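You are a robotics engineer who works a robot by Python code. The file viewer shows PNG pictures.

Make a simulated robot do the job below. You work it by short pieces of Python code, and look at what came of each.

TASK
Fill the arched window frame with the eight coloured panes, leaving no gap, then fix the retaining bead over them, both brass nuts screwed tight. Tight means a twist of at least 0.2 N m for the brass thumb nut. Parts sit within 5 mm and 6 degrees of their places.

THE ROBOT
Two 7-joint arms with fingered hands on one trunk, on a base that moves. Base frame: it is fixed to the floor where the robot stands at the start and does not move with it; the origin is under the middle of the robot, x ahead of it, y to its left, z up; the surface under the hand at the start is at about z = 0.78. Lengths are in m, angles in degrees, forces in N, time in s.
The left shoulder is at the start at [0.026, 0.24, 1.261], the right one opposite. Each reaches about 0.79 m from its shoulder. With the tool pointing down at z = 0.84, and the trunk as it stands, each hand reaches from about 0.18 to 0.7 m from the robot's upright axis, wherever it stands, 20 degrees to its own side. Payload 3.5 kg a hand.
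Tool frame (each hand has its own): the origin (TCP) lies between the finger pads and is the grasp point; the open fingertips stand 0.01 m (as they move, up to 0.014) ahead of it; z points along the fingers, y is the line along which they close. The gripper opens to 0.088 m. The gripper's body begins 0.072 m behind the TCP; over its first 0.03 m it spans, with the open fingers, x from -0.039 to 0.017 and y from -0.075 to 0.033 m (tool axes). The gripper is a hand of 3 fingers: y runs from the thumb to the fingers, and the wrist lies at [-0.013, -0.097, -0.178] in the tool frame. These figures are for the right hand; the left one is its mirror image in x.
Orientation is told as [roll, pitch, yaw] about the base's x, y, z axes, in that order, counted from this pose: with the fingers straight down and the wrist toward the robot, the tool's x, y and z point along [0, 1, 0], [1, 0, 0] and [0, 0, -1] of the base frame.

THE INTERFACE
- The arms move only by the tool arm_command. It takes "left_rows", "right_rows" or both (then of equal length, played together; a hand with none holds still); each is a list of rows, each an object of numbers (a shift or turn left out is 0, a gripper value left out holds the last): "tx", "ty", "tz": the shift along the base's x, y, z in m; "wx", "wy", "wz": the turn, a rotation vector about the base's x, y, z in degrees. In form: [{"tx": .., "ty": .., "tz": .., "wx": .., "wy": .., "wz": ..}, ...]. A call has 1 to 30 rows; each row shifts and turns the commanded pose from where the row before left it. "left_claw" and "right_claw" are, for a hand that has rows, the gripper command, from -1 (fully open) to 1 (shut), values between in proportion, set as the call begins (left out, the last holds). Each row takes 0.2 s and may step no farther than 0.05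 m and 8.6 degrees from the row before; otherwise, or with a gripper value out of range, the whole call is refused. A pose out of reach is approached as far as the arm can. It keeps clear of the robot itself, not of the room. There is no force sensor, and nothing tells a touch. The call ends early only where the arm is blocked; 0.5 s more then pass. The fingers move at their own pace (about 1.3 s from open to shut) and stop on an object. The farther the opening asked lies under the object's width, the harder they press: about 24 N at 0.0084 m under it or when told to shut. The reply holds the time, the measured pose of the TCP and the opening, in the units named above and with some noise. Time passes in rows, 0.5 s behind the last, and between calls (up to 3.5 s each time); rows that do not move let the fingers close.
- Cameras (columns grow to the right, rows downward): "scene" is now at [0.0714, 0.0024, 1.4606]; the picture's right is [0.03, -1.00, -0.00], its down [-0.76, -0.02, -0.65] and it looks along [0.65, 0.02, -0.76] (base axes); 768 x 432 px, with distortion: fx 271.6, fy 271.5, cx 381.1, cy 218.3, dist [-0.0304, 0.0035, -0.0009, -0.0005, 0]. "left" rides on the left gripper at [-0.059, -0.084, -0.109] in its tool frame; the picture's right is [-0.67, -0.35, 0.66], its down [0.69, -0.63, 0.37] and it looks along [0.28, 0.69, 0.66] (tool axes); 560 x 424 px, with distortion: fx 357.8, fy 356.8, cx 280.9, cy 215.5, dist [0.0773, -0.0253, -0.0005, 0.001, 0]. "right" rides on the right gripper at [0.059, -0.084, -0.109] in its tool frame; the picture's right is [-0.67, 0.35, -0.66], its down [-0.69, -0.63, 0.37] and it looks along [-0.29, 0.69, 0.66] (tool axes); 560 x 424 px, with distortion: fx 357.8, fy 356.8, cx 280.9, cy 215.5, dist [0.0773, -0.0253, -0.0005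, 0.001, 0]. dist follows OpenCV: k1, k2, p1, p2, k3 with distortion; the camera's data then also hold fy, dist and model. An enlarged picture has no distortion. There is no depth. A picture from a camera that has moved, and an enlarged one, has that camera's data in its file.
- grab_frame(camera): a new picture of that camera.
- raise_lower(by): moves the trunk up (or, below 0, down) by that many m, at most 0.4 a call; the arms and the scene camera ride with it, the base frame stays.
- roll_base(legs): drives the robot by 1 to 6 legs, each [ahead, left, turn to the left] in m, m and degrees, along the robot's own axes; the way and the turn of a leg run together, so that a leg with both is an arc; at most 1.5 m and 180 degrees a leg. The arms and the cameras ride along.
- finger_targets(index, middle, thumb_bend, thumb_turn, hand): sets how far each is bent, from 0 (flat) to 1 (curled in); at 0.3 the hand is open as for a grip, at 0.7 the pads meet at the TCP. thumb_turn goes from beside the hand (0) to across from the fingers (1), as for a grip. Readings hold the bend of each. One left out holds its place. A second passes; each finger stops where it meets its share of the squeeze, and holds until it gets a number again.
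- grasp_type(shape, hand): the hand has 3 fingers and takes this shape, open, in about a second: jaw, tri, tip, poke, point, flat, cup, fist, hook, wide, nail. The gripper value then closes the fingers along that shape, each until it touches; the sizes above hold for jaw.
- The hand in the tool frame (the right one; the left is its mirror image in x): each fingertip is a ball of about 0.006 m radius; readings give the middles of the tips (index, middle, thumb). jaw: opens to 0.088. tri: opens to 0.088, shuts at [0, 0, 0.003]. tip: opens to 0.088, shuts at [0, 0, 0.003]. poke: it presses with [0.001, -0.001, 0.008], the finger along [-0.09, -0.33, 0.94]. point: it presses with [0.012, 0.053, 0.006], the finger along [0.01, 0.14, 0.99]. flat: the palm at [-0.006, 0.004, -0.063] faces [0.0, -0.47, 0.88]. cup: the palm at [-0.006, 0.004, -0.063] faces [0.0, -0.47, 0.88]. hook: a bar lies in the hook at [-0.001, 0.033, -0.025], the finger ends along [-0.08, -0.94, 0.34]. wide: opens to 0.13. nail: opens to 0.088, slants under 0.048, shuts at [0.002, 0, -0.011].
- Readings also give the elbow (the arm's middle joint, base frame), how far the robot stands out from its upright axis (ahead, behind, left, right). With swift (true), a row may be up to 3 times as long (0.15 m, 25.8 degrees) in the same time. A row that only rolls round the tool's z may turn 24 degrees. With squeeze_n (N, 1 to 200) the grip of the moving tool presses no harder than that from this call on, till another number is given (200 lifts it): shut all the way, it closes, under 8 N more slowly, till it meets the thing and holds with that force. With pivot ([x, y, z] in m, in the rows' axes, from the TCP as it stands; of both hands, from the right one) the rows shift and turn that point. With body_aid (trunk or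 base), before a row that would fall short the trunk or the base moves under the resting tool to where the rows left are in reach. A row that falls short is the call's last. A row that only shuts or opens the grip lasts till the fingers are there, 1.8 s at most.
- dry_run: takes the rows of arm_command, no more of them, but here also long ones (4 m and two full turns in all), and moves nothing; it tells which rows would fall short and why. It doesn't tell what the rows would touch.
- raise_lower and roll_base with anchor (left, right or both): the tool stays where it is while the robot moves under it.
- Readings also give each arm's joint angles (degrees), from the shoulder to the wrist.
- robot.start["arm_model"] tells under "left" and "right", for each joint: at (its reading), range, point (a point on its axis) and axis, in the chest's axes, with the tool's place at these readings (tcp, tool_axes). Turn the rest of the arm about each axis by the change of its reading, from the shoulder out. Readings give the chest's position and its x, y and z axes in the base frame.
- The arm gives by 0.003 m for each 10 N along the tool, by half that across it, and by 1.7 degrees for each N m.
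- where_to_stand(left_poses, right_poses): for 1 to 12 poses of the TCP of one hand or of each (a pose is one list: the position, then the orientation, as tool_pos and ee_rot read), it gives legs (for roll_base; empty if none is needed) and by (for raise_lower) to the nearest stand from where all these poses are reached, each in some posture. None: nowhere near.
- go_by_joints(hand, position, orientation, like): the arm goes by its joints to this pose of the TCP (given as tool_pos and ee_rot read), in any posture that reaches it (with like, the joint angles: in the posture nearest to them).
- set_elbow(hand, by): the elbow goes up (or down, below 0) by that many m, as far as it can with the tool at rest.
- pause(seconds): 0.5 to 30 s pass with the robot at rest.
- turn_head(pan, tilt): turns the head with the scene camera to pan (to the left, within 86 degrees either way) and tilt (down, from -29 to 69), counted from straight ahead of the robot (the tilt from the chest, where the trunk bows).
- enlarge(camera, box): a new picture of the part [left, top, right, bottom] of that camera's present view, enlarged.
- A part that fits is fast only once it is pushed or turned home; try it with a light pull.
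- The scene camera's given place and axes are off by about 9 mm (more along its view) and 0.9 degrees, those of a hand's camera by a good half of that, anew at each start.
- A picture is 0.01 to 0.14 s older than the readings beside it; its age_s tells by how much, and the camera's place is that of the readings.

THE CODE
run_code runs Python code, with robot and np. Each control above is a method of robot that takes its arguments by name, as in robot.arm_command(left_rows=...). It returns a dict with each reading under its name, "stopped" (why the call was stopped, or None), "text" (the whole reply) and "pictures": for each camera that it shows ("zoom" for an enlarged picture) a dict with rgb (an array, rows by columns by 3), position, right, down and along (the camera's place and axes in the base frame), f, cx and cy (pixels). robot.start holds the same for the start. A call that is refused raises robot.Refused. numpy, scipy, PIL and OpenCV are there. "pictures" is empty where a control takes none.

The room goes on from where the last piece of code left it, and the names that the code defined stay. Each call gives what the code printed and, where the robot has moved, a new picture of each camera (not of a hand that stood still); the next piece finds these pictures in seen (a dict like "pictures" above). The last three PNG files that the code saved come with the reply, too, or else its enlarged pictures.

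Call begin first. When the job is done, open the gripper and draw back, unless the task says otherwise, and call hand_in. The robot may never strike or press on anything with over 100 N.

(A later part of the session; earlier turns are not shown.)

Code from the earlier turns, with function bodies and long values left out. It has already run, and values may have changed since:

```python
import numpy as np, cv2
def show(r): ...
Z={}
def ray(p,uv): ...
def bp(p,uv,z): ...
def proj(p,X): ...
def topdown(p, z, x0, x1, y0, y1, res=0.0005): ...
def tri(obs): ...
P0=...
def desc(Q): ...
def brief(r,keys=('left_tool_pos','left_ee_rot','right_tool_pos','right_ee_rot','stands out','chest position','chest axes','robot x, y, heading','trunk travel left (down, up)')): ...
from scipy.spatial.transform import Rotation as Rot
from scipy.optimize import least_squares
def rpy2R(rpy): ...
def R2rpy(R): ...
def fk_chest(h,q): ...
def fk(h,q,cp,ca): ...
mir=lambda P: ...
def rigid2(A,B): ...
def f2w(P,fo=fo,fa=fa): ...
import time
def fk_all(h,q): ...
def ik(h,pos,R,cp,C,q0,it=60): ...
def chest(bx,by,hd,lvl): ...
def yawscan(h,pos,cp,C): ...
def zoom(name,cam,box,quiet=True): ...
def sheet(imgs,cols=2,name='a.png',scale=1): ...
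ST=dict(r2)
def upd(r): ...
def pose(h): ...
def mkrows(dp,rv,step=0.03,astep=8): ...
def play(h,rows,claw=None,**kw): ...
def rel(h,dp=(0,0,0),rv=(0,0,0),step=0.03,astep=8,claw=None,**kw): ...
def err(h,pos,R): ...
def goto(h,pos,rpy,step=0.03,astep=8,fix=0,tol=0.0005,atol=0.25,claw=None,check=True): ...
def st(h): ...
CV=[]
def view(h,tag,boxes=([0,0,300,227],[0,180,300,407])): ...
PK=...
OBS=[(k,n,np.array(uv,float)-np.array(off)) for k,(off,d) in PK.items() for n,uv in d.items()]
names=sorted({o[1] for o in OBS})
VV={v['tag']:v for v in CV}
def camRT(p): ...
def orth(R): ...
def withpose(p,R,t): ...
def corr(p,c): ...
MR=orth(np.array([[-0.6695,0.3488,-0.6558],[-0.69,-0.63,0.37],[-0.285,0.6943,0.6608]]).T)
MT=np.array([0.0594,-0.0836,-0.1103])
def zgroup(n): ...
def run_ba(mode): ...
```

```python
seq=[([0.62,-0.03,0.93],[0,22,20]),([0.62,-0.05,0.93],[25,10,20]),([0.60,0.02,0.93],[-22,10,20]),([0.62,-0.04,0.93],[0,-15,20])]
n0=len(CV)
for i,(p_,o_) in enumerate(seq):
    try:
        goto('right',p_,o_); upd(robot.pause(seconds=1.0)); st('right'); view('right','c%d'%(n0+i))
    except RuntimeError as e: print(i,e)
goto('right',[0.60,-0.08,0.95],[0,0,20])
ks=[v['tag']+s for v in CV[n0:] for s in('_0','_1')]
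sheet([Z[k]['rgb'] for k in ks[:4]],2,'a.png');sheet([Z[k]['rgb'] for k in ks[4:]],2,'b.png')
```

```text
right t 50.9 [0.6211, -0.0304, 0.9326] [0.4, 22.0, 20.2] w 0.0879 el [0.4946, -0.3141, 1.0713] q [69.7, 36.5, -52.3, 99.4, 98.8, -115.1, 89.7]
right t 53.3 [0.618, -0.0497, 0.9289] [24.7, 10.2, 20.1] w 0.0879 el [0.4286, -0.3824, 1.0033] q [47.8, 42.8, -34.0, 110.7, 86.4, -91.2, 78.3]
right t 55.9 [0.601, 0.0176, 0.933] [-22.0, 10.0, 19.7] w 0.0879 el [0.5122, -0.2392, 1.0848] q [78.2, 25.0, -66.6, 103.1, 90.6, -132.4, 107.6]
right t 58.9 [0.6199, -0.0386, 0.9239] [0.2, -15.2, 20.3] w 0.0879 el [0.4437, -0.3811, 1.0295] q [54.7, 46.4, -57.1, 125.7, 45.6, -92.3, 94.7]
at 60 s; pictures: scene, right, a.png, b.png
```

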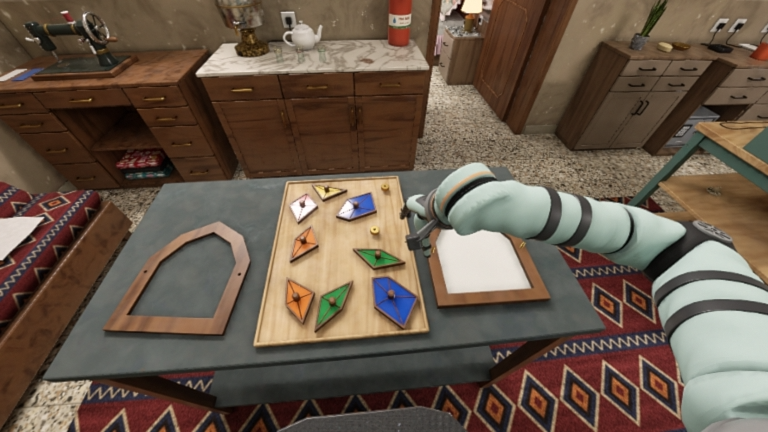

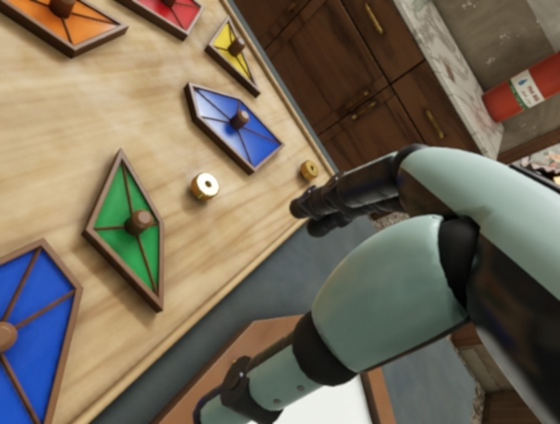

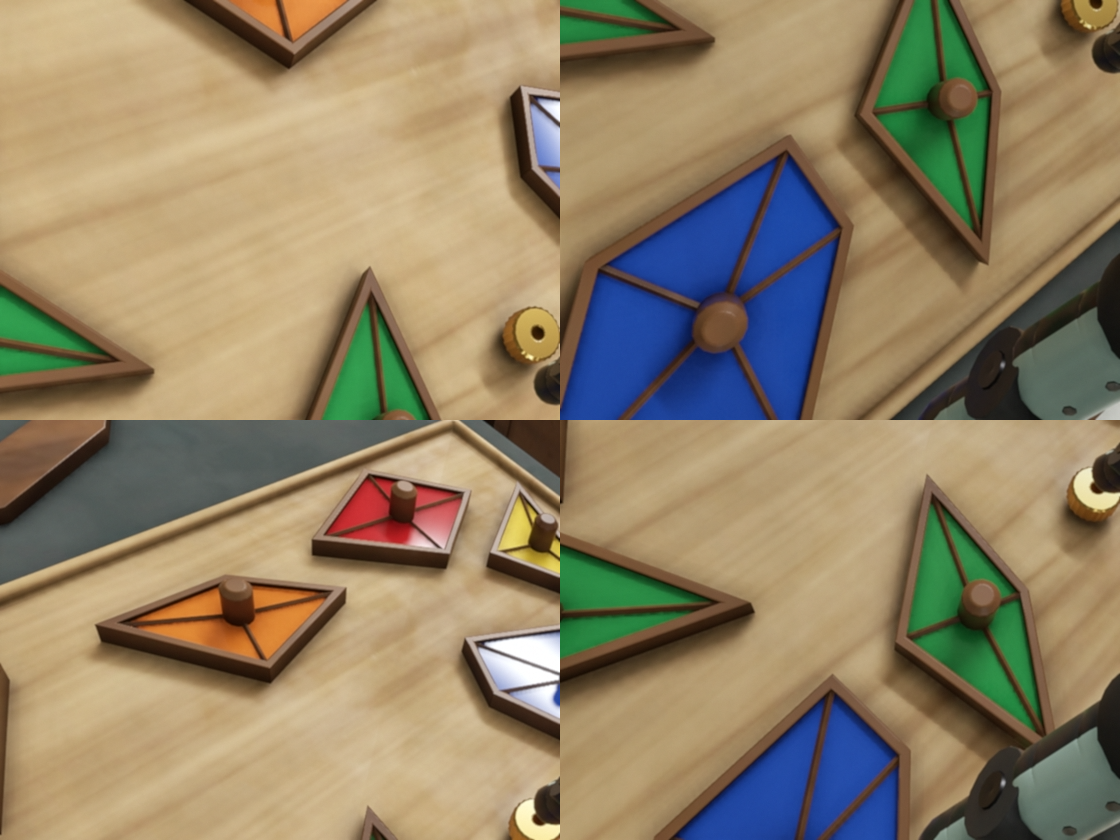

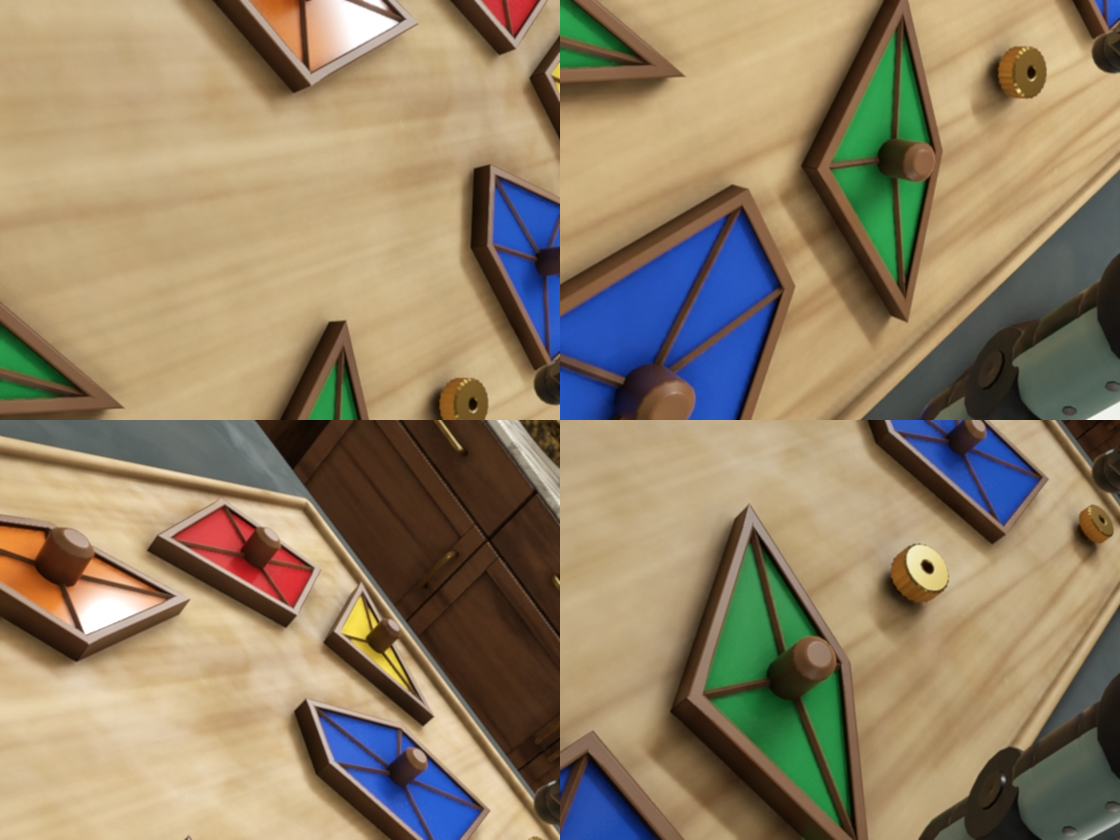

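```python
PK.update({
'c11_0':((0,0),dict(O1_1=(294,54),B1_3=(521,86),G1_0=(370,267),G2_0=(154,370),n1=(538,332))),
'c11_1':((560,0),dict(G2_0=(715,39),G1_3=(861,111),G1_1=(1001,91),G1_2=(987,264),G1_k=(958,98),B2_0=(790,135),B2_1=(853,226),B2_4=(589,261),B2_k=(719,329),n1=(1096,8))),
'c12_0':((0,420),dict(O1_2=(95,626),O1_1=(271,668),O1_0=(346,588),O1_k=(236,583),R_2=(313,539),R_1=(447,553),R_0=(471,491),R_3=(364,472),R_k=(404,486),Y_0=(518,483),Y_2=(490,553),B1_3=(466,638),G1_0=(369,806))),
'c12_1':((560,420),dict(G2_0=(749,601),G1_0=(927,474),G1_3=(896,641),G1_1=(1026,589),G1_k=(982,595),B2_0=(832,675),B2_1=(910,750))),
'c13_0':((0,0),dict(O1_1=(313,85),O1_0=(417,24),B1_3=(491,165),G1_0=(345,321),G2_0=(123,407),n1=(473,404))),
'c13_1':((560,0),dict(G2_0=(685,75),G1_3=(817,167),G1_2=(907,321),G1_k=(922,161),n1=(1032,72),B2_0=(748,190),B2_1=(795,287))),
'c14_0':((0,420),dict(O1_1=(85,645),O1_0=(189,600),O1_k=(74,540),R_2=(158,536),R_3=(222,500),R_0=(322,568),R_1=(296,614),R_k=(269,535),Y_0=(361,582),Y_2=(334,632),Y_1=(433,716),B1_3=(306,699),B1_0=(490,809),B1_k=(417,757))),
'c14_1':((560,420),dict(G1_0=(749,504),G1_3=(688,700),G1_1=(850,661),G1_k=(818,653),n1=(927,567),n2=(1102,520),B1_0=(1048,477),B1_1=(1005,531),B2_0=(593,731))),
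})
OBS=[(k,n,np.array(uv,float)-np.array(off)) for k,(off,d) in PK.items() for n,uv in d.items()]
names=sorted({o[1] for o in OBS}); VV={v['tag']:v for v in CV}
tags=[v['tag'] for v in CV]
OB={k:([names.index(o[1]) for o in OBS if o[0]==k],np.array([o[2] for o in OBS if o[0]==k])) for k in PK}
ZG=np.array([zgroup(n) for n in names])
def run_ba2(mode,sp=0.001,sr=0.002):
    X0=np.array([bp(Z[[o for o in OBS if o[1]==n][0][0]],[o for o in OBS if o[1]==n][0][2],0.8)[0][:2] for n in names])
    nv=len(tags)
    def cams(x):
        C={}; dv=x[17:17+6*nv].reshape(nv,6)
        for k in PK:
            if k[0]=='s': C[k]=corr(Z[k],x[6:12])
            else:
                p=Z[k]; v=VV[k.split('_')[0]]; R=rpy2R(v['rpy'])
                Rc,tc=camRT(p);Rc=orth(Rc)
                if mode=='tcp': Rc,tc=R@MR,v['pos']+R@MT
                if mode=='avg': Rc,tc=orth(R@MR+Rc),(tc+v['pos']+R@MT)/2
                d=dv[tags.index(v['tag'])]
                C[k]=corr(withpose(p,Rot.from_rotvec(d[3:]).as_matrix()@Rc,tc+d[:3]),x[:6])
        return C
    def f(x):
        C=cams(x); X=np.c_[x[17+6*nv:].reshape(-1,2),x[12:17][ZG]]
        out=[(proj(C[k],X[OB[k][0]])-OB[k][1]).ravel() for k in PK]
        dv=x[17:17+6*nv].reshape(nv,6)
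        return np.concatenate(out+[(dv/np.array([sp]*3+[sr]*3)).ravel()*0.7,x[:3]/0.005*.7])
    s=least_squares(f,np.concatenate([np.zeros(12),[0.79]*5,np.zeros(6*nv),X0.ravel()]),loss='soft_l1',f_scale=2,x_scale=1e-3,max_nfev=30)
    x=s.x
    return s,cams(x),dict(zip(names,np.c_[x[17+6*nv:].reshape(-1,2),x[12:17][ZG]])),x[17:17+6*nv].reshape(nv,6)
RES={}
for mode in ('cam','tcp','avg'):
    s,C,X,dv=RES[mode]=run_ba2(mode); e=s.fun[:2*len(OBS)].reshape(-1,2)
    print(mode,'cost',s.cost,'rms',np.sqrt((e**2).sum(1).mean()),'hand',s.x[:3]*1000,np.degrees(s.x[3:6]),'scene',s.x[6:9]*1000,np.degrees(s.x[9:12]),'z',s.x[12:17])
    print('  dv std mm',dv[:,:3].std(0)*1000,'deg',np.degrees(dv[:,3:].std(0)))
```

```text
cam cost 266.4668495896556 rms 1.567233755667132 hand [-2.2187 -1.0048 -0.5796] [0.2713 0.3593 0.1454] scene [  5.3749   3.9976 -13.3601] [ 0.7507  0.0277 -0.028 ] z [0.7978 0.8148 0.8034 0.7973 0.8199]
  dv std mm [0.4065 0.6995 0.5455] deg [0.048  0.0866 0.079 ]
tcp cost 265.91903429727165 rms 1.5689333207959484 hand [-1.7336 -1.0625 -0.1851] [0.0749 0.4429 0.2157] scene [  5.0695   3.3191 -12.4195] [0.8038 0.1243 0.054 ] z [0.7985 0.8155 0.8041 0.7979 0.8204]
  dv std mm [0.4595 0.3854 0.7215] deg [0.0533 0.076  0.0855]
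avg cost 264.1411527809697 rms 1.5671374718953477 hand [-1.974  -1.0403 -0.3949] [0.1753 0.4003 0.1796] scene [  5.2299   3.6491 -12.9151] [0.777  0.0742 0.0117] z [0.7982 0.8152 0.8038 0.7976 0.8202]
  dv std mm [0.3412 0.4221 0.5269] deg [0.0452 0.0763 0.0785]
at 60 s; pictures: none, as the robot has not moved
```

```python
s,C,X,dv=RES['avg']
NV={k:len(v[1]) for k,v in P0.items()}
for k,n in NV.items():
    Q=np.array([X['%s_%d'%(k,i)] for i in range(n)]); print(k,X[k+'_k'],desc(Q))
FI=np.array([X['FI%d'%i] for i in range(7)]); print(FI,desc(FI))
FO=np.array([X['FO%d'%i] for i in range(7)]); print(FO,desc(FO))
print(X['sL'],X['sR'],np.linalg.norm(X['sL']-X['sR']),X['n1'],X['n2'])
e=s.fun[:2*len(OBS)].reshape(-1,2)
for o,ee in zip(OBS,e):
    if np.linalg.norm(ee)>3.2: print(o,ee)
print(dv[:,:3]*1000)
```

```text
Y [0.8911 0.1421 0.8152] (array([116.7,  82.3,  84.2]), array([44.9, 46.2, 89. ]), -3463)
R [0.8266 0.2055 0.8152] (array([68.6, 79. , 78.4, 68.4]), array([ 75.1, 109.9,  64.1, 110.9]), -5054)
B1 [0.82   0.0511 0.8152] (array([78.6, 82.8, 40.8, 72.8, 78.1]), array([ 79.1, 103. , 136.1,  88.5, 133.3]), -7787)
O1 [0.697  0.1818 0.8152] (array([72.7, 80.2, 69.2, 61. ]), array([ 59. , 107. ,  52.3, 141.7]), -4095)
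G1 [ 0.6487 -0.01    0.8152] (array([70.8, 72.1, 80.1, 78.7]), array([ 46. , 148.7,  45.2, 120.1]), -4051)
O2 [0.5403 0.1707 0.8152] (array([81.5, 72.2, 61.8, 68.8]), array([ 52.6, 106.3,  60. , 141.1]), -4160)
G2 [0.5283 0.0894 0.8152] (array([71.6, 71.7, 78.2, 81. ]), array([ 45.1, 148.6,  46.2, 120.2]), -4077)
B2 [ 0.5433 -0.0379  0.8152] (array([41.2, 83.3, 78.2, 78.1, 70.6]), array([ 89.7, 134.9, 101.7,  79.9, 133.7]), -7741)
[[ 0.5469 -0.1664  0.7976]
 [ 0.5562 -0.3708  0.7976]
 [ 0.7016 -0.3659  0.7976]
 [ 0.7629 -0.3253  0.7976]
 [ 0.7981 -0.2583  0.7976]
 [ 0.7581 -0.1947  0.7976]
 [ 0.692  -0.1598  0.7976]] (array([204.6, 145.4,  73.5,  75.7,  75.2,  74.7, 145.2]), array([ 90. ,  90.6, 148.5, 151.2, 120.1, 150. , 149.6]), 43062)
[[ 0.5193 -0.14    0.7976]
 [ 0.5307 -0.3992  0.7976]
 [ 0.7112 -0.3939  0.7976]
 [ 0.7853 -0.344   0.7976]
 [ 0.8311 -0.2576  0.7976]
 [ 0.7774 -0.1756  0.7976]
 [ 0.6992 -0.1331  0.7976]] (array([259.5, 180.6,  89.3,  97.8,  98. ,  89. , 180. ]), array([ 89.7,  90.8, 147.7, 151.9, 118.8, 151.8, 149.3]), 67489)
[ 0.66   -0.147   0.8202] [ 0.67   -0.3807  0.8202] 0.23388914823421325 [ 0.7314 -0.0027  0.8038] [ 0.9022 -0.0362  0.8038]
('c5_1', 'B2_k', array([ 32., 293.])) [-3.8067 -0.0975]
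('c6_1', 'G1_k', array([438., 151.])) [3.1985 0.5719]
('c7_0', 'O1_1', array([456., 314.])) [4.173  5.8462]
('c7_1', 'B2_k', array([153., 350.])) [-0.0157  3.3132]
('c8_1', 'B2_1', array([222., 230.])) [0.9733 7.1811]
('c9_0', 'R_3', array([436.,  86.])) [-2.8642 -2.0188]
('c9_0', 'R_1', array([459., 192.])) [3.3016 1.6733]
('c9_1', 'G1_3', array([121., 171.])) [-0.668  -3.3495]
('c10_0', 'Y_2', array([372., 166.])) [3.4636 1.0136]
('s1_far', 'R_1', array([229., 211.])) [-4.7798  0.0413]
('s1_far', 'R_3', array([ 37., 205.])) [ 3.8291 -0.5913]
('s1_frTop', 'FI6', array([116., 274.])) [-1.7602  2.8684]
('c11_1', 'G1_3', array([301., 111.])) [-0.6081  3.4702]
('c11_1', 'n1', array([536.,   8.])) [-0.0597 -5.9289]
[[ 0.1709 -0.5798 -0.333 ]
 [ 0.5274  0.6629 -0.941 ]
 [-0.0472 -0.411   0.2488]
 [ 0.0374  0.1719 -0.4255]
 [ 0.4369 -0.3697  0.2689]
 [-0.0374  0.7211  0.3684]
 [-0.2855  0.0171 -0.7069]
 [-0.1188  0.4362  0.4425]
 [ 0.7286  0.3392  0.0342]
 [-0.4746 -0.3061  0.0332]
 [-0.3864  0.0769  0.9812]
 [ 0.0669  0.4226 -0.1684]
 [-0.2344 -0.3277 -0.0081]
 [-0.4235 -0.4559 -0.6027]
 [ 0.0597 -0.3782  0.8154]]
at 60 s; pictures: none, as the robot has not moved
```

```python
from scipy import ndimage as ndi
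def inset(Q,d):
    Q=np.array(Q,float)[:,:2]; e=np.roll(Q,-1,0)-Q; e/=np.linalg.norm(e,axis=1,keepdims=True)
    A=np.sum(Q[:,0]*np.roll(Q[:,1],-1)-Q[:,1]*np.roll(Q[:,0],-1)); n=np.sign(A)*np.stack([-e[:,1],e[:,0]],1) # inward
    n0=np.roll(n,1,0)
    return Q+d*(n+n0)/(1+(n*n0).sum(1))[:,None]
def outn(Q):
    e=np.roll(Q,-1,0)-Q; e=e/np.linalg.norm(e,axis=1,keepdims=True)
    A=np.sum(Q[:,0]*np.roll(Q[:,1],-1)-Q[:,1]*np.roll(Q[:,0],-1)); return np.c_[-np.sign(A)*np.stack([-e[:,1],e[:,0]],1),np.zeros(len(Q))]
def ring_edges(Qo,Qi,T,g):
    # returns arrays P,Q,N,kind  kind:0 outer top,1 outer bottom,2 inner top,3 inner floor
    P=[];Qq=[];N=[];K=[]
    for kind,(poly,z,sg) in enumerate(((Qo,0,1),(Qo,-T,1),(Qi,0,-1),(Qi,-g,-1))):
        V=np.c_[poly,np.full(len(poly),z)]; P.append(V);Qq.append(np.roll(V,-1,0));N.append(sg*outn(poly));K+= [kind]*len(poly)
    return np.vstack(P),np.vstack(Qq),np.vstack(N),np.array(K)
def tf(E,R,t): return E[0]@R.T+t,E[1]@R.T+t,E[2]@R.T,E[3]
def Rz(a): return Rot.from_euler('z',a,degrees=True).as_matrix()
def prep(p):
    if '_f' not in p: p['_f']=np.stack([ndi.gaussian_filter(p['rgb'][...,c].astype(np.float32),0.6) for c in range(3)],-1)
    return p['_f']
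def samples(p,E,sp=0.003,kinds=(0,1,2,3),margin=0.004):
    P,Q,N,K=E; cam=np.array(p['position']); idx=[];ts=[]
    for i in range(len(P)):
        if K[i] not in kinds: continue
        L=np.linalg.norm(Q[i]-P[i]); mg=min(0.35,margin/L) if K[i]<2 else min(0.35,(margin+0.001)/L)
        t=np.linspace(mg,1-mg,max(2,int(L/sp))); X=P[i]+t[:,None]*(Q[i]-P[i])
        v=cam-X; v/=np.linalg.norm(v,axis=1,keepdims=True); fac=v@N[i]
        if K[i] in(1,3): ok=fac>0.12
        elif K[i]==0: ok=(fac<-0.02)|(fac>0.25)
        elif K[i]==2: ok=(fac<-0.02)|(fac>0.45)
        else: ok=np.ones(len(t),bool)
        idx+=[i]*ok.sum(); ts+=list(t[ok])
    return np.array(idx,int),np.array(ts)
def findedges(p,E,rng=4,kinds=(0,1,2,3),sp=0.003,mask=None,thr=5,occ=None):
    img=prep(p); H,W=img.shape[:2]
    idx,ts=samples(p,E,sp,kinds)
    if len(idx)==0: return None
    P,Q=E[0][idx],E[1][idx]; X=P+ts[:,None]*(Q-P)
    front=(X-p['position'])@p['along']>0.02
    uv=proj(p,X); d=proj(p,X+(Q-P)*0.01)-uv; d/=np.linalg.norm(d,axis=1,keepdims=True)+1e-12; n=np.stack([-d[:,1],d[:,0]],1)
    m=rng+3; ok=front&(uv[:,0]>m)&(uv[:,0]<W-m)&(uv[:,1]>m)&(uv[:,1]<H-m)
    if mask is not None:
        ok[ok]&=~mask[uv[ok,1].astype(int),uv[ok,0].astype(int)]
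    if occ is not None: ok&=~occ(X,np.array(p['position']))
    idx,ts,uv,d,n=idx[ok],ts[ok],uv[ok],d[ok],n[ok]
    if len(idx)==0: return None
    s=np.arange(-rng-1,rng+1.01,0.5); a=np.arange(-2,2.1,1)
    G=uv[:,None,None,:]+s[None,:,None,None]*n[:,None,None,:]+a[None,None,:,None]*d[:,None,None,:]
    prof=np.stack([ndi.map_coordinates(img[...,c],[G[...,1],G[...,0]],order=1).mean(2) for c in range(3)],-1)
    g=np.linalg.norm(prof[:,2:]-prof[:,:-2],axis=2); sg=s[1:-1]
    pk=np.zeros_like(g,bool); pk[:,1:-1]=(g[:,1:-1]>=g[:,:-2])&(g[:,1:-1]>g[:,2:])
    sc=np.where(pk,np.sqrt(g)*np.exp(-0.5*(sg/(0.8*rng))**2),0); j=sc.argmax(1); ar=np.arange(len(j))
    good=(sc[ar,j]>0)&(g[ar,j]>thr); j=np.clip(j,1,g.shape[1]-2)
    g0,g1,g2=g[ar,j-1],g[ar,j],g[ar,j+1]; off=sg[j]+0.5*np.clip(0.5*(g0-g2)/(g0-2*g1+g2-1e-9),-1,1)
    return dict(idx=idx[good],t=ts[good],uv=(uv+off[:,None]*n)[good],n=n[good],w=np.minimum(1,g1/20)[good],off=off[good],ntot=len(idx))
def eres(p,E,M):
    P,Q=E[0][M['idx']],E[1][M['idx']]
    return ((proj(p,P+M['t'][:,None]*(Q-P))-M['uv'])*M['n']).sum(1)*M['w']
def overlay(p,Es,scale=2,pts=None,Ms=None):
    im=cv2.resize(np.ascontiguousarray(p['rgb']),None,fx=scale,fy=scale,interpolation=cv2.INTER_CUBIC)
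    cols=[(255,0,0),(255,0,255),(0,255,255),(255,255,0),(0,255,0)]
    for E in Es:
        idx,ts=samples(p,E,0.002,(0,1,2,3,4),0.0005)
        if len(idx)==0: continue
        X=E[0][idx]+ts[:,None]*(E[1][idx]-E[0][idx]); fr=(X-p['position'])@p['along']>0.02
        for u,k in zip(proj(p,X)[fr],E[3][idx][fr]):
            if abs(u).max()<3000: cv2.circle(im,tuple(int(round(x)) for x in (u+0.5)*scale-0.5),1,cols[k],-1)
    if pts is not None:
        for u in proj(p,pts):
            if abs(u).max()<3000: cv2.drawMarker(im,tuple(int(round(x)) for x in (u+0.5)*scale-0.5),(0,255,0),cv2.MARKER_CROSS,12,1)
    return im
PW={k:np.array([X['%s_%d'%(k,i)][:2] for i in range(n)]) for k,n in NV.items()}
def worldE(PW,FI,FO,zp,zf,T=0.008,w=0.0035,g=0.002,D=0.008,TF=0.014):
    Es={k:tf(ring_edges(Q,inset(Q,w),T,g),np.eye(3),np.array([0,0,zp])) for k,Q in PW.items()}
    Es['F']=tf(ring_edges(FO[:,:2],FI[:,:2],TF,D),np.eye(3),np.array([0,0,zf])); return Es
Es=worldE(PW,FI,FO,0.7982,0.7976)
sheet([overlay(C[k],Es.values()) for k in('c9_1','c10_0')],1,'a.png')
sheet([overlay(C[k],Es.values()) for k in('s1_frTop','s1_frBot')],1,'b.png')
```

```text
at 60 s; pictures: a.png, b.png
```

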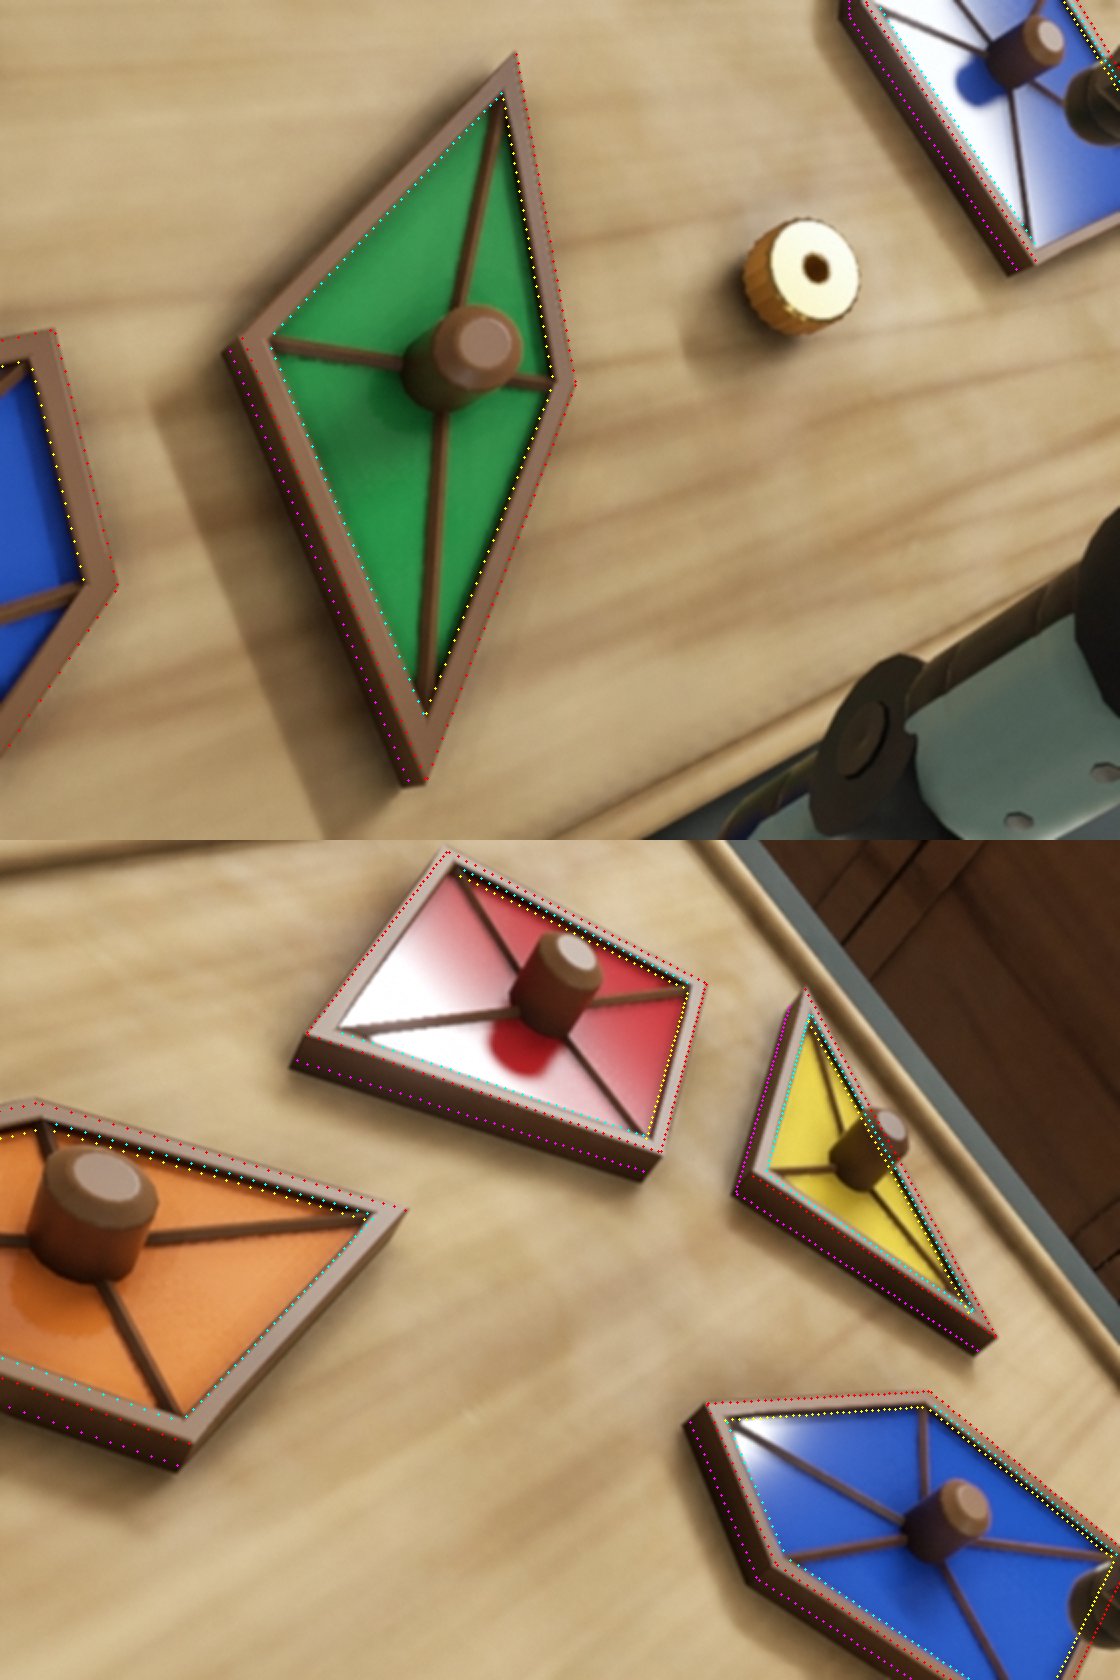

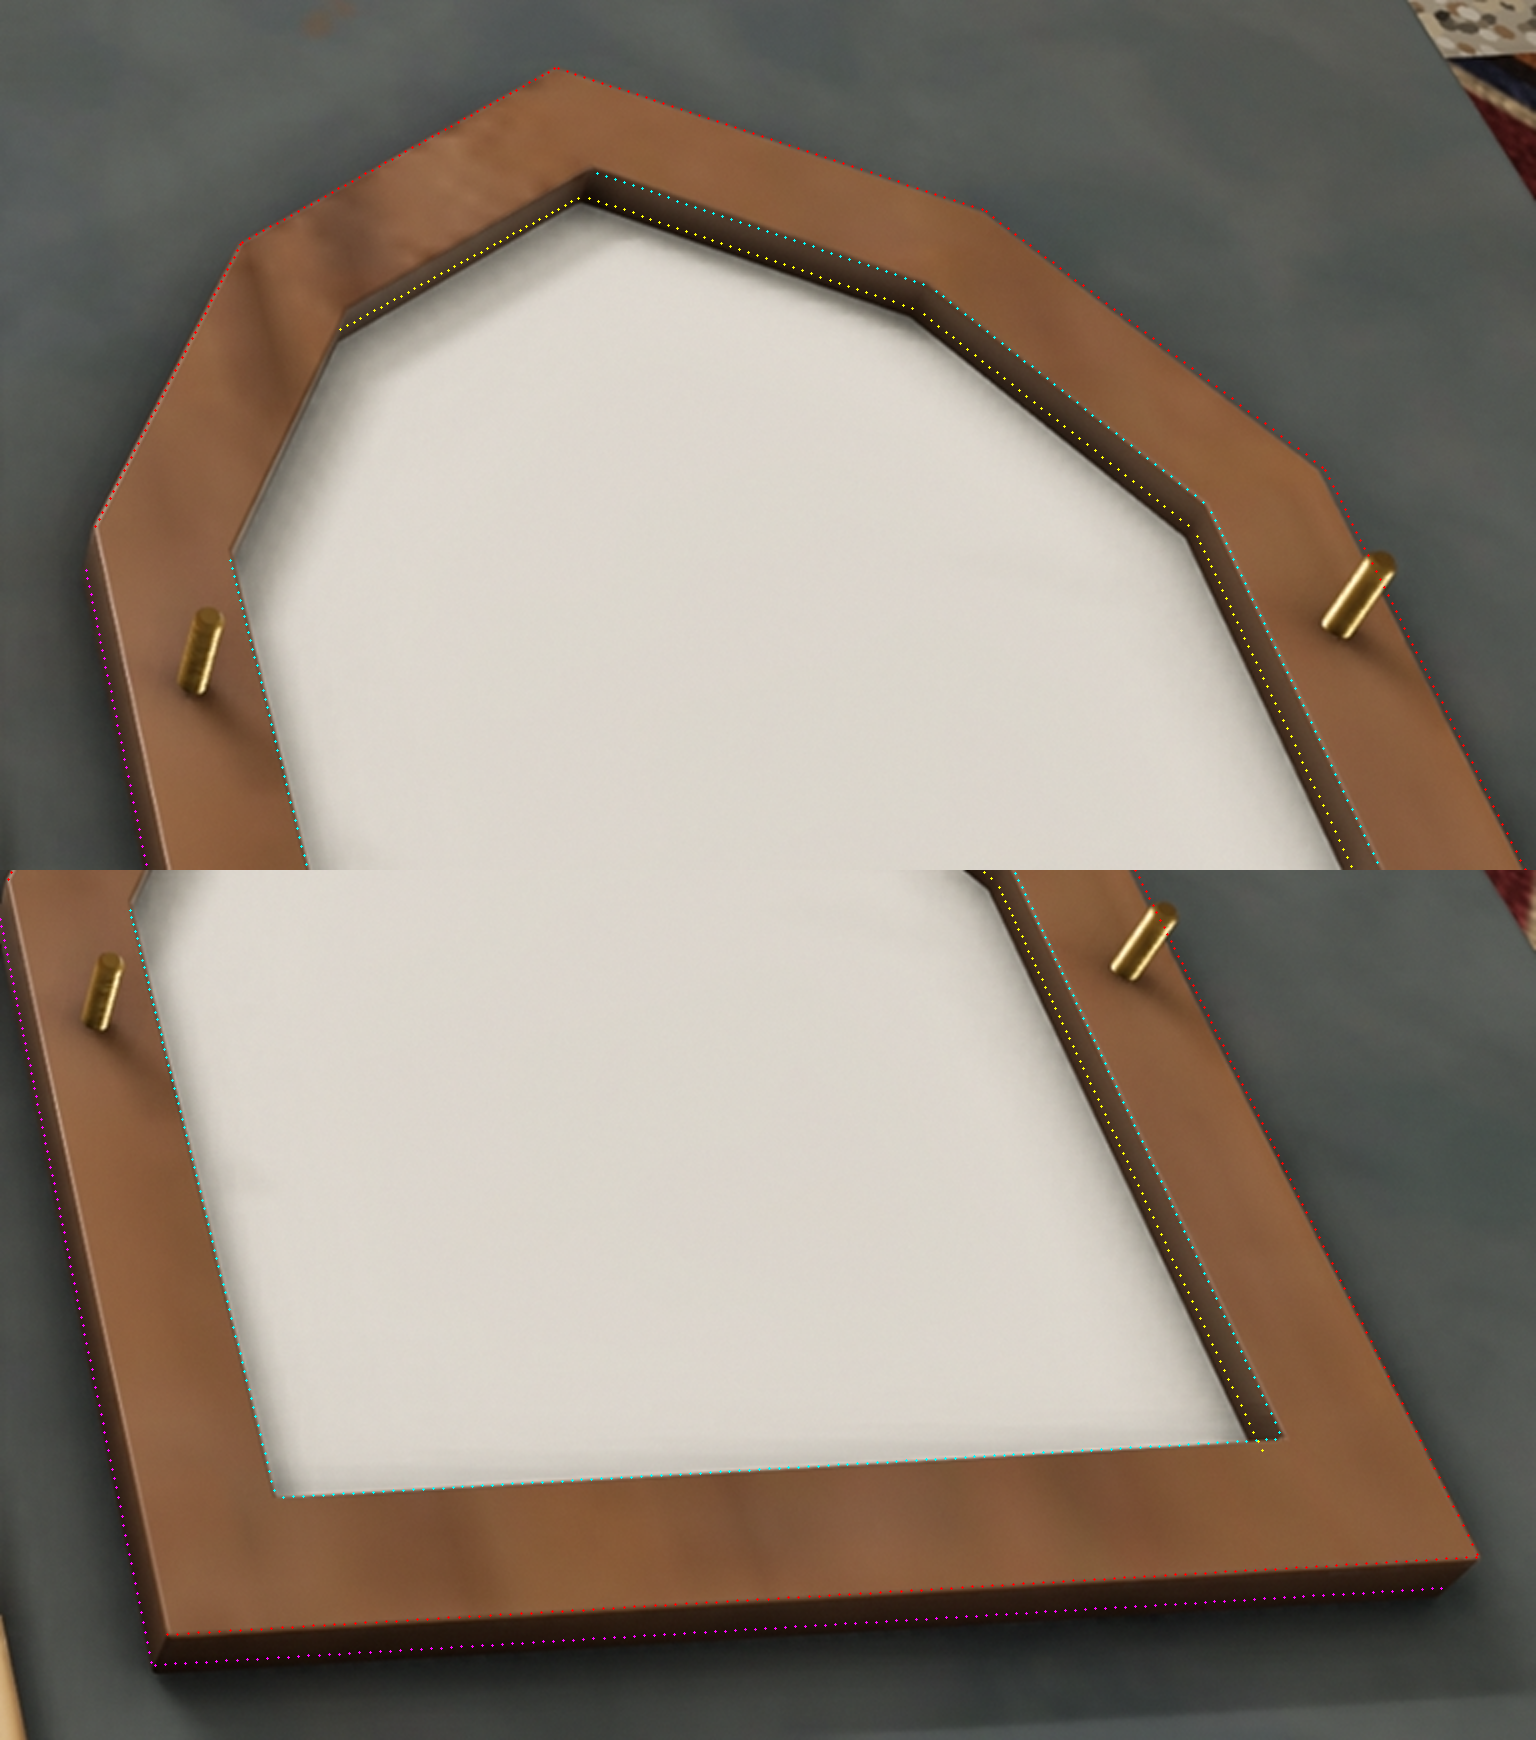

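```python
HANDPOLY=np.array([(188,430),(190,398),(230,353),(292,316),(316,270),(355,238),(303,243),(284,205),(303,181),(400,141),(570,136),(570,430)],float)
FULLK=dict(f=357.8,fy=356.8,cx=280.9,cy=215.5,dist=np.array([0.0773,-0.0253,-0.0005,0.001,0]),right=np.array([1,0,0.]),down=np.array([0,1,0.]),along=np.array([0,0,1.]),position=np.zeros(3))
def polymask(p,poly):
    d=ray(FULLK,poly); uv=d[:,:2]/d[:,2:]*p['f']+np.array([p['cx'],p['cy']])
    if 'dist' in p: uv=poly
    m=np.zeros(p['rgb'].shape[:2],np.uint8); cv2.fillPoly(m,[uv.round().astype(np.int32)],1); return m>0
KEYS=[k for k in Z if (k[0]=='c' and k[1].isdigit())]+['s1_far','s1_mid','s1_nearL','s1_nearR','s1_frTop','s1_frBot']
for k in KEYS: prep(Z[k])
MASK={k:(polymask(Z[k],HANDPOLY) if k[0]=='c' else None) for k in KEYS}
nv=len(tags); pk=list(NV)
def base_pose(v,p):
    R=rpy2R(v['rpy']); Rc,tc=camRT(p); return orth(R@MR+orth(Rc)),(tc+v['pos']+R@MT)/2
BASE={k:base_pose(VV[k.split('_')[0]],Z[k]) for k in KEYS if k[0]=='c'}
def unpack(x):
    o={};i=0
    for n,l in (('h',6),('s',6),('z',2),('dim',5),('fs',2),('dv',6*nv),('FI',14),('FO',14)):
        o[n]=x[i:i+l]; i+=l
    o['PW']={}
    for k in pk: o['PW'][k]=x[i:i+2*NV[k]].reshape(-1,2); i+=2*NV[k]
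    o['FI']=o['FI'].reshape(-1,2);o['FO']=o['FO'].reshape(-1,2);o['dv']=o['dv'].reshape(-1,6)
    return o
def build(o):
    Cc={}
    for k in KEYS:
        if k[0]=='s': q=corr(Z[k],o['s']); q['f']=Z[k]['f']*(1+o['fs'][1])
        else:
            d=o['dv'][tags.index(k.split('_')[0])]; Rc,tc=BASE[k]
            q=corr(withpose(Z[k],Rot.from_rotvec(d[3:]).as_matrix()@Rc,tc+d[:3]),o['h']); q['f']=Z[k]['f']*(1+o['fs'][0])
        Cc[k]=q
    Es=worldE(o['PW'],o['FI'],o['FO'],*o['z'],*o['dim'])
    return Cc,tuple(np.concatenate([E[i] for E in Es.values()]) for i in range(4)),Es
x=np.concatenate([s.x[:12],[0.7982,0.7976],[0.010,0.0035,0.002,0.010,0.016],[0,0],dv.ravel(),FI[:,:2].ravel(),FO[:,:2].ravel()]+[PW[k].ravel() for k in pk])
t0=time.time()
for it,rng in enumerate((4,3,2.5,2)):
    Cc,E,_=build(unpack(x))
    Ms={k:findedges(Cc[k],E,rng=rng,mask=MASK[k],sp=0.004) for k in KEYS}
    def f(x):
        o=unpack(x); Cc,E,_=build(o)
        return np.concatenate([eres(Cc[k],E,M) for k,M in Ms.items() if M is not None]+[(o['dv']/np.array([0.0006]*3+[0.0012]*3)).ravel()*1.5,o['h'][:3]/0.005*1.5,o['fs']/0.003*1.5])
    ne=sum(len(M['w']) for M in Ms.values() if M is not None)
    for gn in range(2):
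        r0=f(x); J=np.stack([(f(x+1e-6*np.eye(len(x))[i])-r0)/1e-6 for i in range(len(x))],1)
        dx=np.zeros(len(x))
        for _ in range(8):
            rr=r0+J@dx; W=np.ones(len(rr)); W[:ne]=1/(1+(rr[:ne]/0.6)**2)
            dx=-np.linalg.solve((J.T*W)@J+1e-3*np.eye(len(x)),(J.T*W)@r0)
        x=x+dx
    r0=f(x); o=unpack(x)
    print(it,ne,'med',np.median(abs(r0[:ne])),'rms',r0[:ne].std(),'h',o['h'][:3]*1e3,np.degrees(o['h'][3:]),'z',o['z'],'dim',o['dim']*1e3,'fs',o['fs'],time.time()-t0)
CAL=o
print('scene',o['s'][:3]*1e3,np.degrees(o['s'][3:]),'dv',o['dv'].std(0))
for k in pk: print(k,desc(o['PW'][k]))
print(desc(o['FI']),desc(o['FO']))
```

```text
0 12448 med 0.2003041151092198 rms 1.017225096059963 h [-1.3225 -0.8371 -0.4688] [0.2783 0.3093 0.1354] z [0.7985 0.7984] dim [11.5172  3.8125  2.1488 11.5714 17.1141] fs [0.0011 0.0015] 11.273296117782593
1 12498 med 0.1722825123620162 rms 0.6323667888129145 h [-1.2586 -0.8777 -0.3958] [0.275  0.3122 0.1226] z [0.7985 0.7985] dim [11.5149  3.8709  2.3908 11.5751 17.1467] fs [0.0008 0.0017] 20.87624430656433
2 12493 med 0.16121344391208242 rms 0.5004781751451081 h [-1.2886 -0.9504 -0.3758] [0.2622 0.3186 0.1223] z [0.7985 0.7985] dim [11.501   3.9047  2.4781 11.575  17.1456] fs [0.0007 0.0019] 28.80361247062683
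3 12452 med 0.1585152139604601 rms 0.42802379080102326 h [-1.2682 -0.9709 -0.42  ] [0.2574 0.3198 0.1253] z [0.7985 0.7985] dim [11.4882  3.9266  2.5083 11.5737 17.1398] fs [0.0008 0.0023] 36.49682950973511
scene [  6.3306   0.1548 -15.5394] [ 0.5258 -0.02   -0.0429] dv [0.0003 0.0003 0.0003 0.0005 0.0004 0.0005]
Y (array([117.5,  83.3,  83.2]), array([45.1, 45.1, 89.8]), -3464)
R (array([69.5, 79.4, 79.9, 68.5]), array([ 77.3, 108.3,  65.5, 108.8]), -5205)
B1 (array([80. , 83.9, 41. , 71.2, 80. ]), array([ 78.6, 102.4, 135. ,  90.3, 133.7]), -7942)
O1 (array([73.3, 81.1, 69.5, 61.8]), array([ 59.2, 106.7,  52.6, 141.5]), -4180)
G1 (array([71.8, 72.2, 80.9, 79.3]), array([ 45.9, 148.9,  45.2, 119.9]), -4117)
O2 (array([81.2, 73.5, 62.1, 69.3]), array([ 52.7, 106.6,  59.2, 141.5]), -4196)
G2 (array([72. , 72. , 79.2, 81. ]), array([ 45.2, 148.9,  46. , 119.9]), -4118)
B2 (array([41.3, 84.3, 80.1, 79.7, 71.4]), array([ 90. , 135.1, 102. ,  79. , 134. ]), -7968)
(array([205.2, 146. ,  74. ,  74.9,  75.2,  73.9, 145.9]), array([ 90. ,  90. , 149. , 151.8, 118.5, 151.7, 149. ]), 43001) (array([259.6, 180.6,  88.4,  97.9,  98. ,  88.4, 180.5]), array([ 90. ,  90. , 148.9, 151.8, 118.6, 151.8, 148.9]), 67307)
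at 60 s; pictures: none, as the robot has not moved
```

```python
def centroid(Q):
    Q=np.array(Q)[:,:2];Q1=np.roll(Q,-1,0);c=Q[:,0]*Q1[:,1]-Q[:,1]*Q1[:,0]; return ((Q+Q1)*c[:,None]).sum(0)/3/c.sum()
PW=CAL['PW'];FIw=CAL['FI'];FOw=CAL['FO']
for k in pk: print(k,(X[k+'_k'][:2]-centroid(PW[k]))*1e3)
# frame local axes: x along the arch, y to the left, origin middle of base
Fo=(FIw[0]+FIw[1])/2; dd=FIw[4]-Fo; Fa=np.degrees(np.arctan2(dd[1],dd[0])); d2=FIw[0]-FIw[1]; print('frame',Fo,Fa,np.degrees(np.arctan2(d2[1],d2[0]))-90)
def R2(a): a=np.radians(a); return np.array([[np.cos(a),-np.sin(a)],[np.sin(a),np.cos(a)]])
FIl=(FIw-Fo)@R2(Fa); FOl=(FOw-Fo)@R2(Fa); print(FIl*1e3,FOl*1e3)
sym=lambda Q:(Q+Q[[1,0,6,5,4,3,2]]*[1,-1])/2
FIl=sym(FIl);FOl=sym(FOl)
print('studs',(np.array([X['sL'][:2],X['sR'][:2]])-Fo)@R2(Fa)*1e3)
# layout fit: unknown b,m,y,j(2),r,inset
def layout(z):
    b,m,y,jx,jy,r_,d=z
    c=FIl[0];s_=FIl[6];k_=FIl[5];t=FIl[4]
    L={'B1':[(jx,jy),(y,0),(0,b),c,(m,c[1])],'G1':[k_,s_,(m,c[1]),(jx,jy)]}
    Lf={}
    Lf['Y']=[(0,-b),(0,b),(y,0)]
    Lf['R']=[(r_,0),(jx,-jy),(y,0),(jx,jy)]
    Lf['B1']=L['B1']
    Lf['B2']=[c*[1,-1],(0,-b),(y,0),(jx,-jy),(m,-c[1])]
    Lf['G1']=[(m,c[1]),s_,k_,(jx,jy)]
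    Lf['G2']=[k_*[1,-1],s_*[1,-1],(m,-c[1]),(jx,-jy)]
    Lf['O1']=[t,k_*[1,-1],(jx,-jy),(r_,0)]
    Lf['O2']=[(jx,jy),k_,t,(r_,0)]
    return {k:np.array(v,float) for k,v in Lf.items()}
def lf(z):
    out=[]
    for k,Q in layout(z).items():
        Qi=inset(Q,z[6]); th,t,_=rigid2(Qi,PW[k]); out.append((Qi@R2(np.degrees(th)).T+t-PW[k]).ravel()*1e3)
    return np.concatenate(out)
sl=least_squares(lf,[0.06,0.073,0.06,0.128,0.044,0.183,0.0007],x_scale=1e-3); print(sl.x*1e3,'rms',sl.fun.std(),abs(sl.fun).max())
LAY=layout(sl.x); PM={};NOM={};CUR={}
ZP=0.7985
for k,Q in LAY.items():
    Qi=inset(Q,sl.x[6]); c=centroid(Qi); PM[k]=Qi-c; NOM[k]=c
    th,t,e=rigid2(PM[k],PW[k]); CUR[k]=np.array([*t,np.degrees(th)])
    print(k,'slot',c*1e3,'now',CUR[k],'turn',(Fa-np.degrees(th)+180)%360-180,'fit',e*1e3,'knob-local',(X[k+'_k'][:2]-t)@R2(np.degrees(th))*1e3)
```

```text
Y [ 1.2028 -0.6808]
R [ 0.8161 -0.7085]
B1 [-4.4758  5.0513]
O1 [1.0474 1.2459]
G1 [ 1.0901 -0.6794]
O2 [-2.0042  0.5788]
G2 [-1.8138 -2.8295]
B2 [4.2939 3.8269]
frame [ 0.5518 -0.2694] 2.5663436337740424 2.5670499164924223
[[  -0.0013  102.6073]
 [   0.0013 -102.6073]
 [ 145.9964 -102.5087]
 [ 209.3395  -64.3457]
 [ 247.6305   -0.    ]
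 [ 209.2576   64.6247]
 [ 145.8665  102.6476]] [[ -27.1435  129.751 ]
 [ -26.9674 -129.8151]
 [ 153.6527 -129.833 ]
 [ 229.3343  -84.1233]
 [ 279.1948    0.0897]
 [ 229.0972   84.365 ]
 [ 153.3727  129.9229]]
studs [[ 113.6384  117.4811]
 [ 113.1355 -116.4075]]
[ 60.3841  72.3024  60.3138 128.6952  44.1473 184.0592   0.7105] rms 0.13715504676254994 0.3986114127797133
Y slot [20.2435 -0.    ] now [  0.8899   0.1427 166.8491] turn -164.28272108810825 fit 0.1825890978988858 knob-local [-1.3261  0.3893]
R slot [124.3983  -0.    ] now [ 0.8258  0.2063 -3.7227] turn 6.2890588356411286 fit 0.3706709549336196 knob-local [ 0.8299 -0.698 ]
B1 slot [57.3691 58.5452] now [  0.8245   0.0461 -21.4127] turn 23.979083475409738 fit 0.2433961311399484 knob-local [-5.9776  3.1165]
B2 slot [ 57.3691 -58.5452] now [   0.5389   -0.0418 -174.7434] turn 177.30972233332625 fit 0.12803060435147623 knob-local [-4.6583 -3.4303]
G1 slot [138.6019  76.6705] now [  0.6476  -0.0094 -92.3589] turn 94.9252859124257 fit 0.0892246878300417 knob-local [0.6379 1.127 ]
G2 slot [138.6019 -76.6705] now [  0.5301   0.0923 -47.9677] turn 50.53407742040335 fit 0.08043526621234746 knob-local [ 0.8755 -3.259 ]
O1 slot [192.5743 -29.357 ] now [  0.696    0.1805 -38.0184] turn 40.58473684177625 fit 0.16480682916657538 knob-local [0.0129 1.6137]
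O2 slot [192.5743  29.357 ] now [   0.5423    0.1701 -132.9357] turn 135.50201042977778 fit 0.1088795845904301 knob-local [ 0.9349 -1.8546]
at 60 s; pictures: none, as the robot has not moved
```

```python
Cc,E,Es=build(CAL)
KN={}
for n in names:
    if n.endswith('_k') or n[0] in 'ns':
        ob=[(Cc[o[0]],o[2]) for o in OBS if o[1]==n]
        P,e=tri(ob); X[n]=P
        s_=''
        if n.endswith('_k'):
            k=n[:-2]; Pz=np.mean([bp(p,uv,0.8155)[0] for p,uv in ob],0); KN[k]=(Pz[:2]-CUR[k][:2])@R2(CUR[k][2]); s_=(KN[k]*1e3,PM[k].mean(0)*1e3)
        print(n,P,len(ob),np.round(np.mean(e)*1e3,2),s_)
print('studs',(np.array([X['sL'][:2],X['sR'][:2]])-Fo)@R2(Fa)*1e3)
sheet([overlay(Cc[k],Es.values(),pts=np.array([X[n] for n in names if n.endswith('_k') or n[0] in 'ns'])) for k in('c9_1','c7_0')],1,'a.png')
```

```text
B1_k [0.8219 0.052  0.8139] 4 0.76 (array([-6.4252,  3.5315]), array([-5.0858,  3.3859]))
B2_k [ 0.5436 -0.0381  0.8158] 6 0.61 (array([-5.0517, -3.1795]), array([-5.0858, -3.3859]))
G1_k [ 0.6497 -0.0098  0.8142] 10 0.73 (array([0.5019, 1.2952]), array([0.4229, 1.6937]))
G2_k [0.5289 0.09   0.8138] 3 0.83 (array([ 1.6328, -3.3409]), array([ 0.4229, -1.6937]))
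O1_k [0.6968 0.1819 0.8159] 5 0.83 (array([-0.1937,  1.9558]), array([-0.0976,  2.1328]))
O2_k [0.5403 0.1706 0.8153] 3 0.98 (array([ 1.1724, -1.5371]), array([-0.0976, -2.1328]))
R_k [0.827  0.2064 0.8149] 5 0.41 (array([ 0.3835, -0.3891]), array([1.0633, 0.    ]))
Y_k [0.8866 0.1418 0.8187] 2 0.7 (array([-0.834 , -0.2768]), array([0., 0.]))
n1 [ 0.7319 -0.0025  0.8039] 14 0.58 
n2 [ 0.9011 -0.0356  0.805 ] 4 0.15 
sL [ 0.6601 -0.1472  0.8211] 6 0.24 
sR [ 0.2748 -0.0042  1.3646] 2 0.0 
studs [[ 113.7167  117.2797]
 [-264.8594  277.4038]]
at 60 s; pictures: a.png
```

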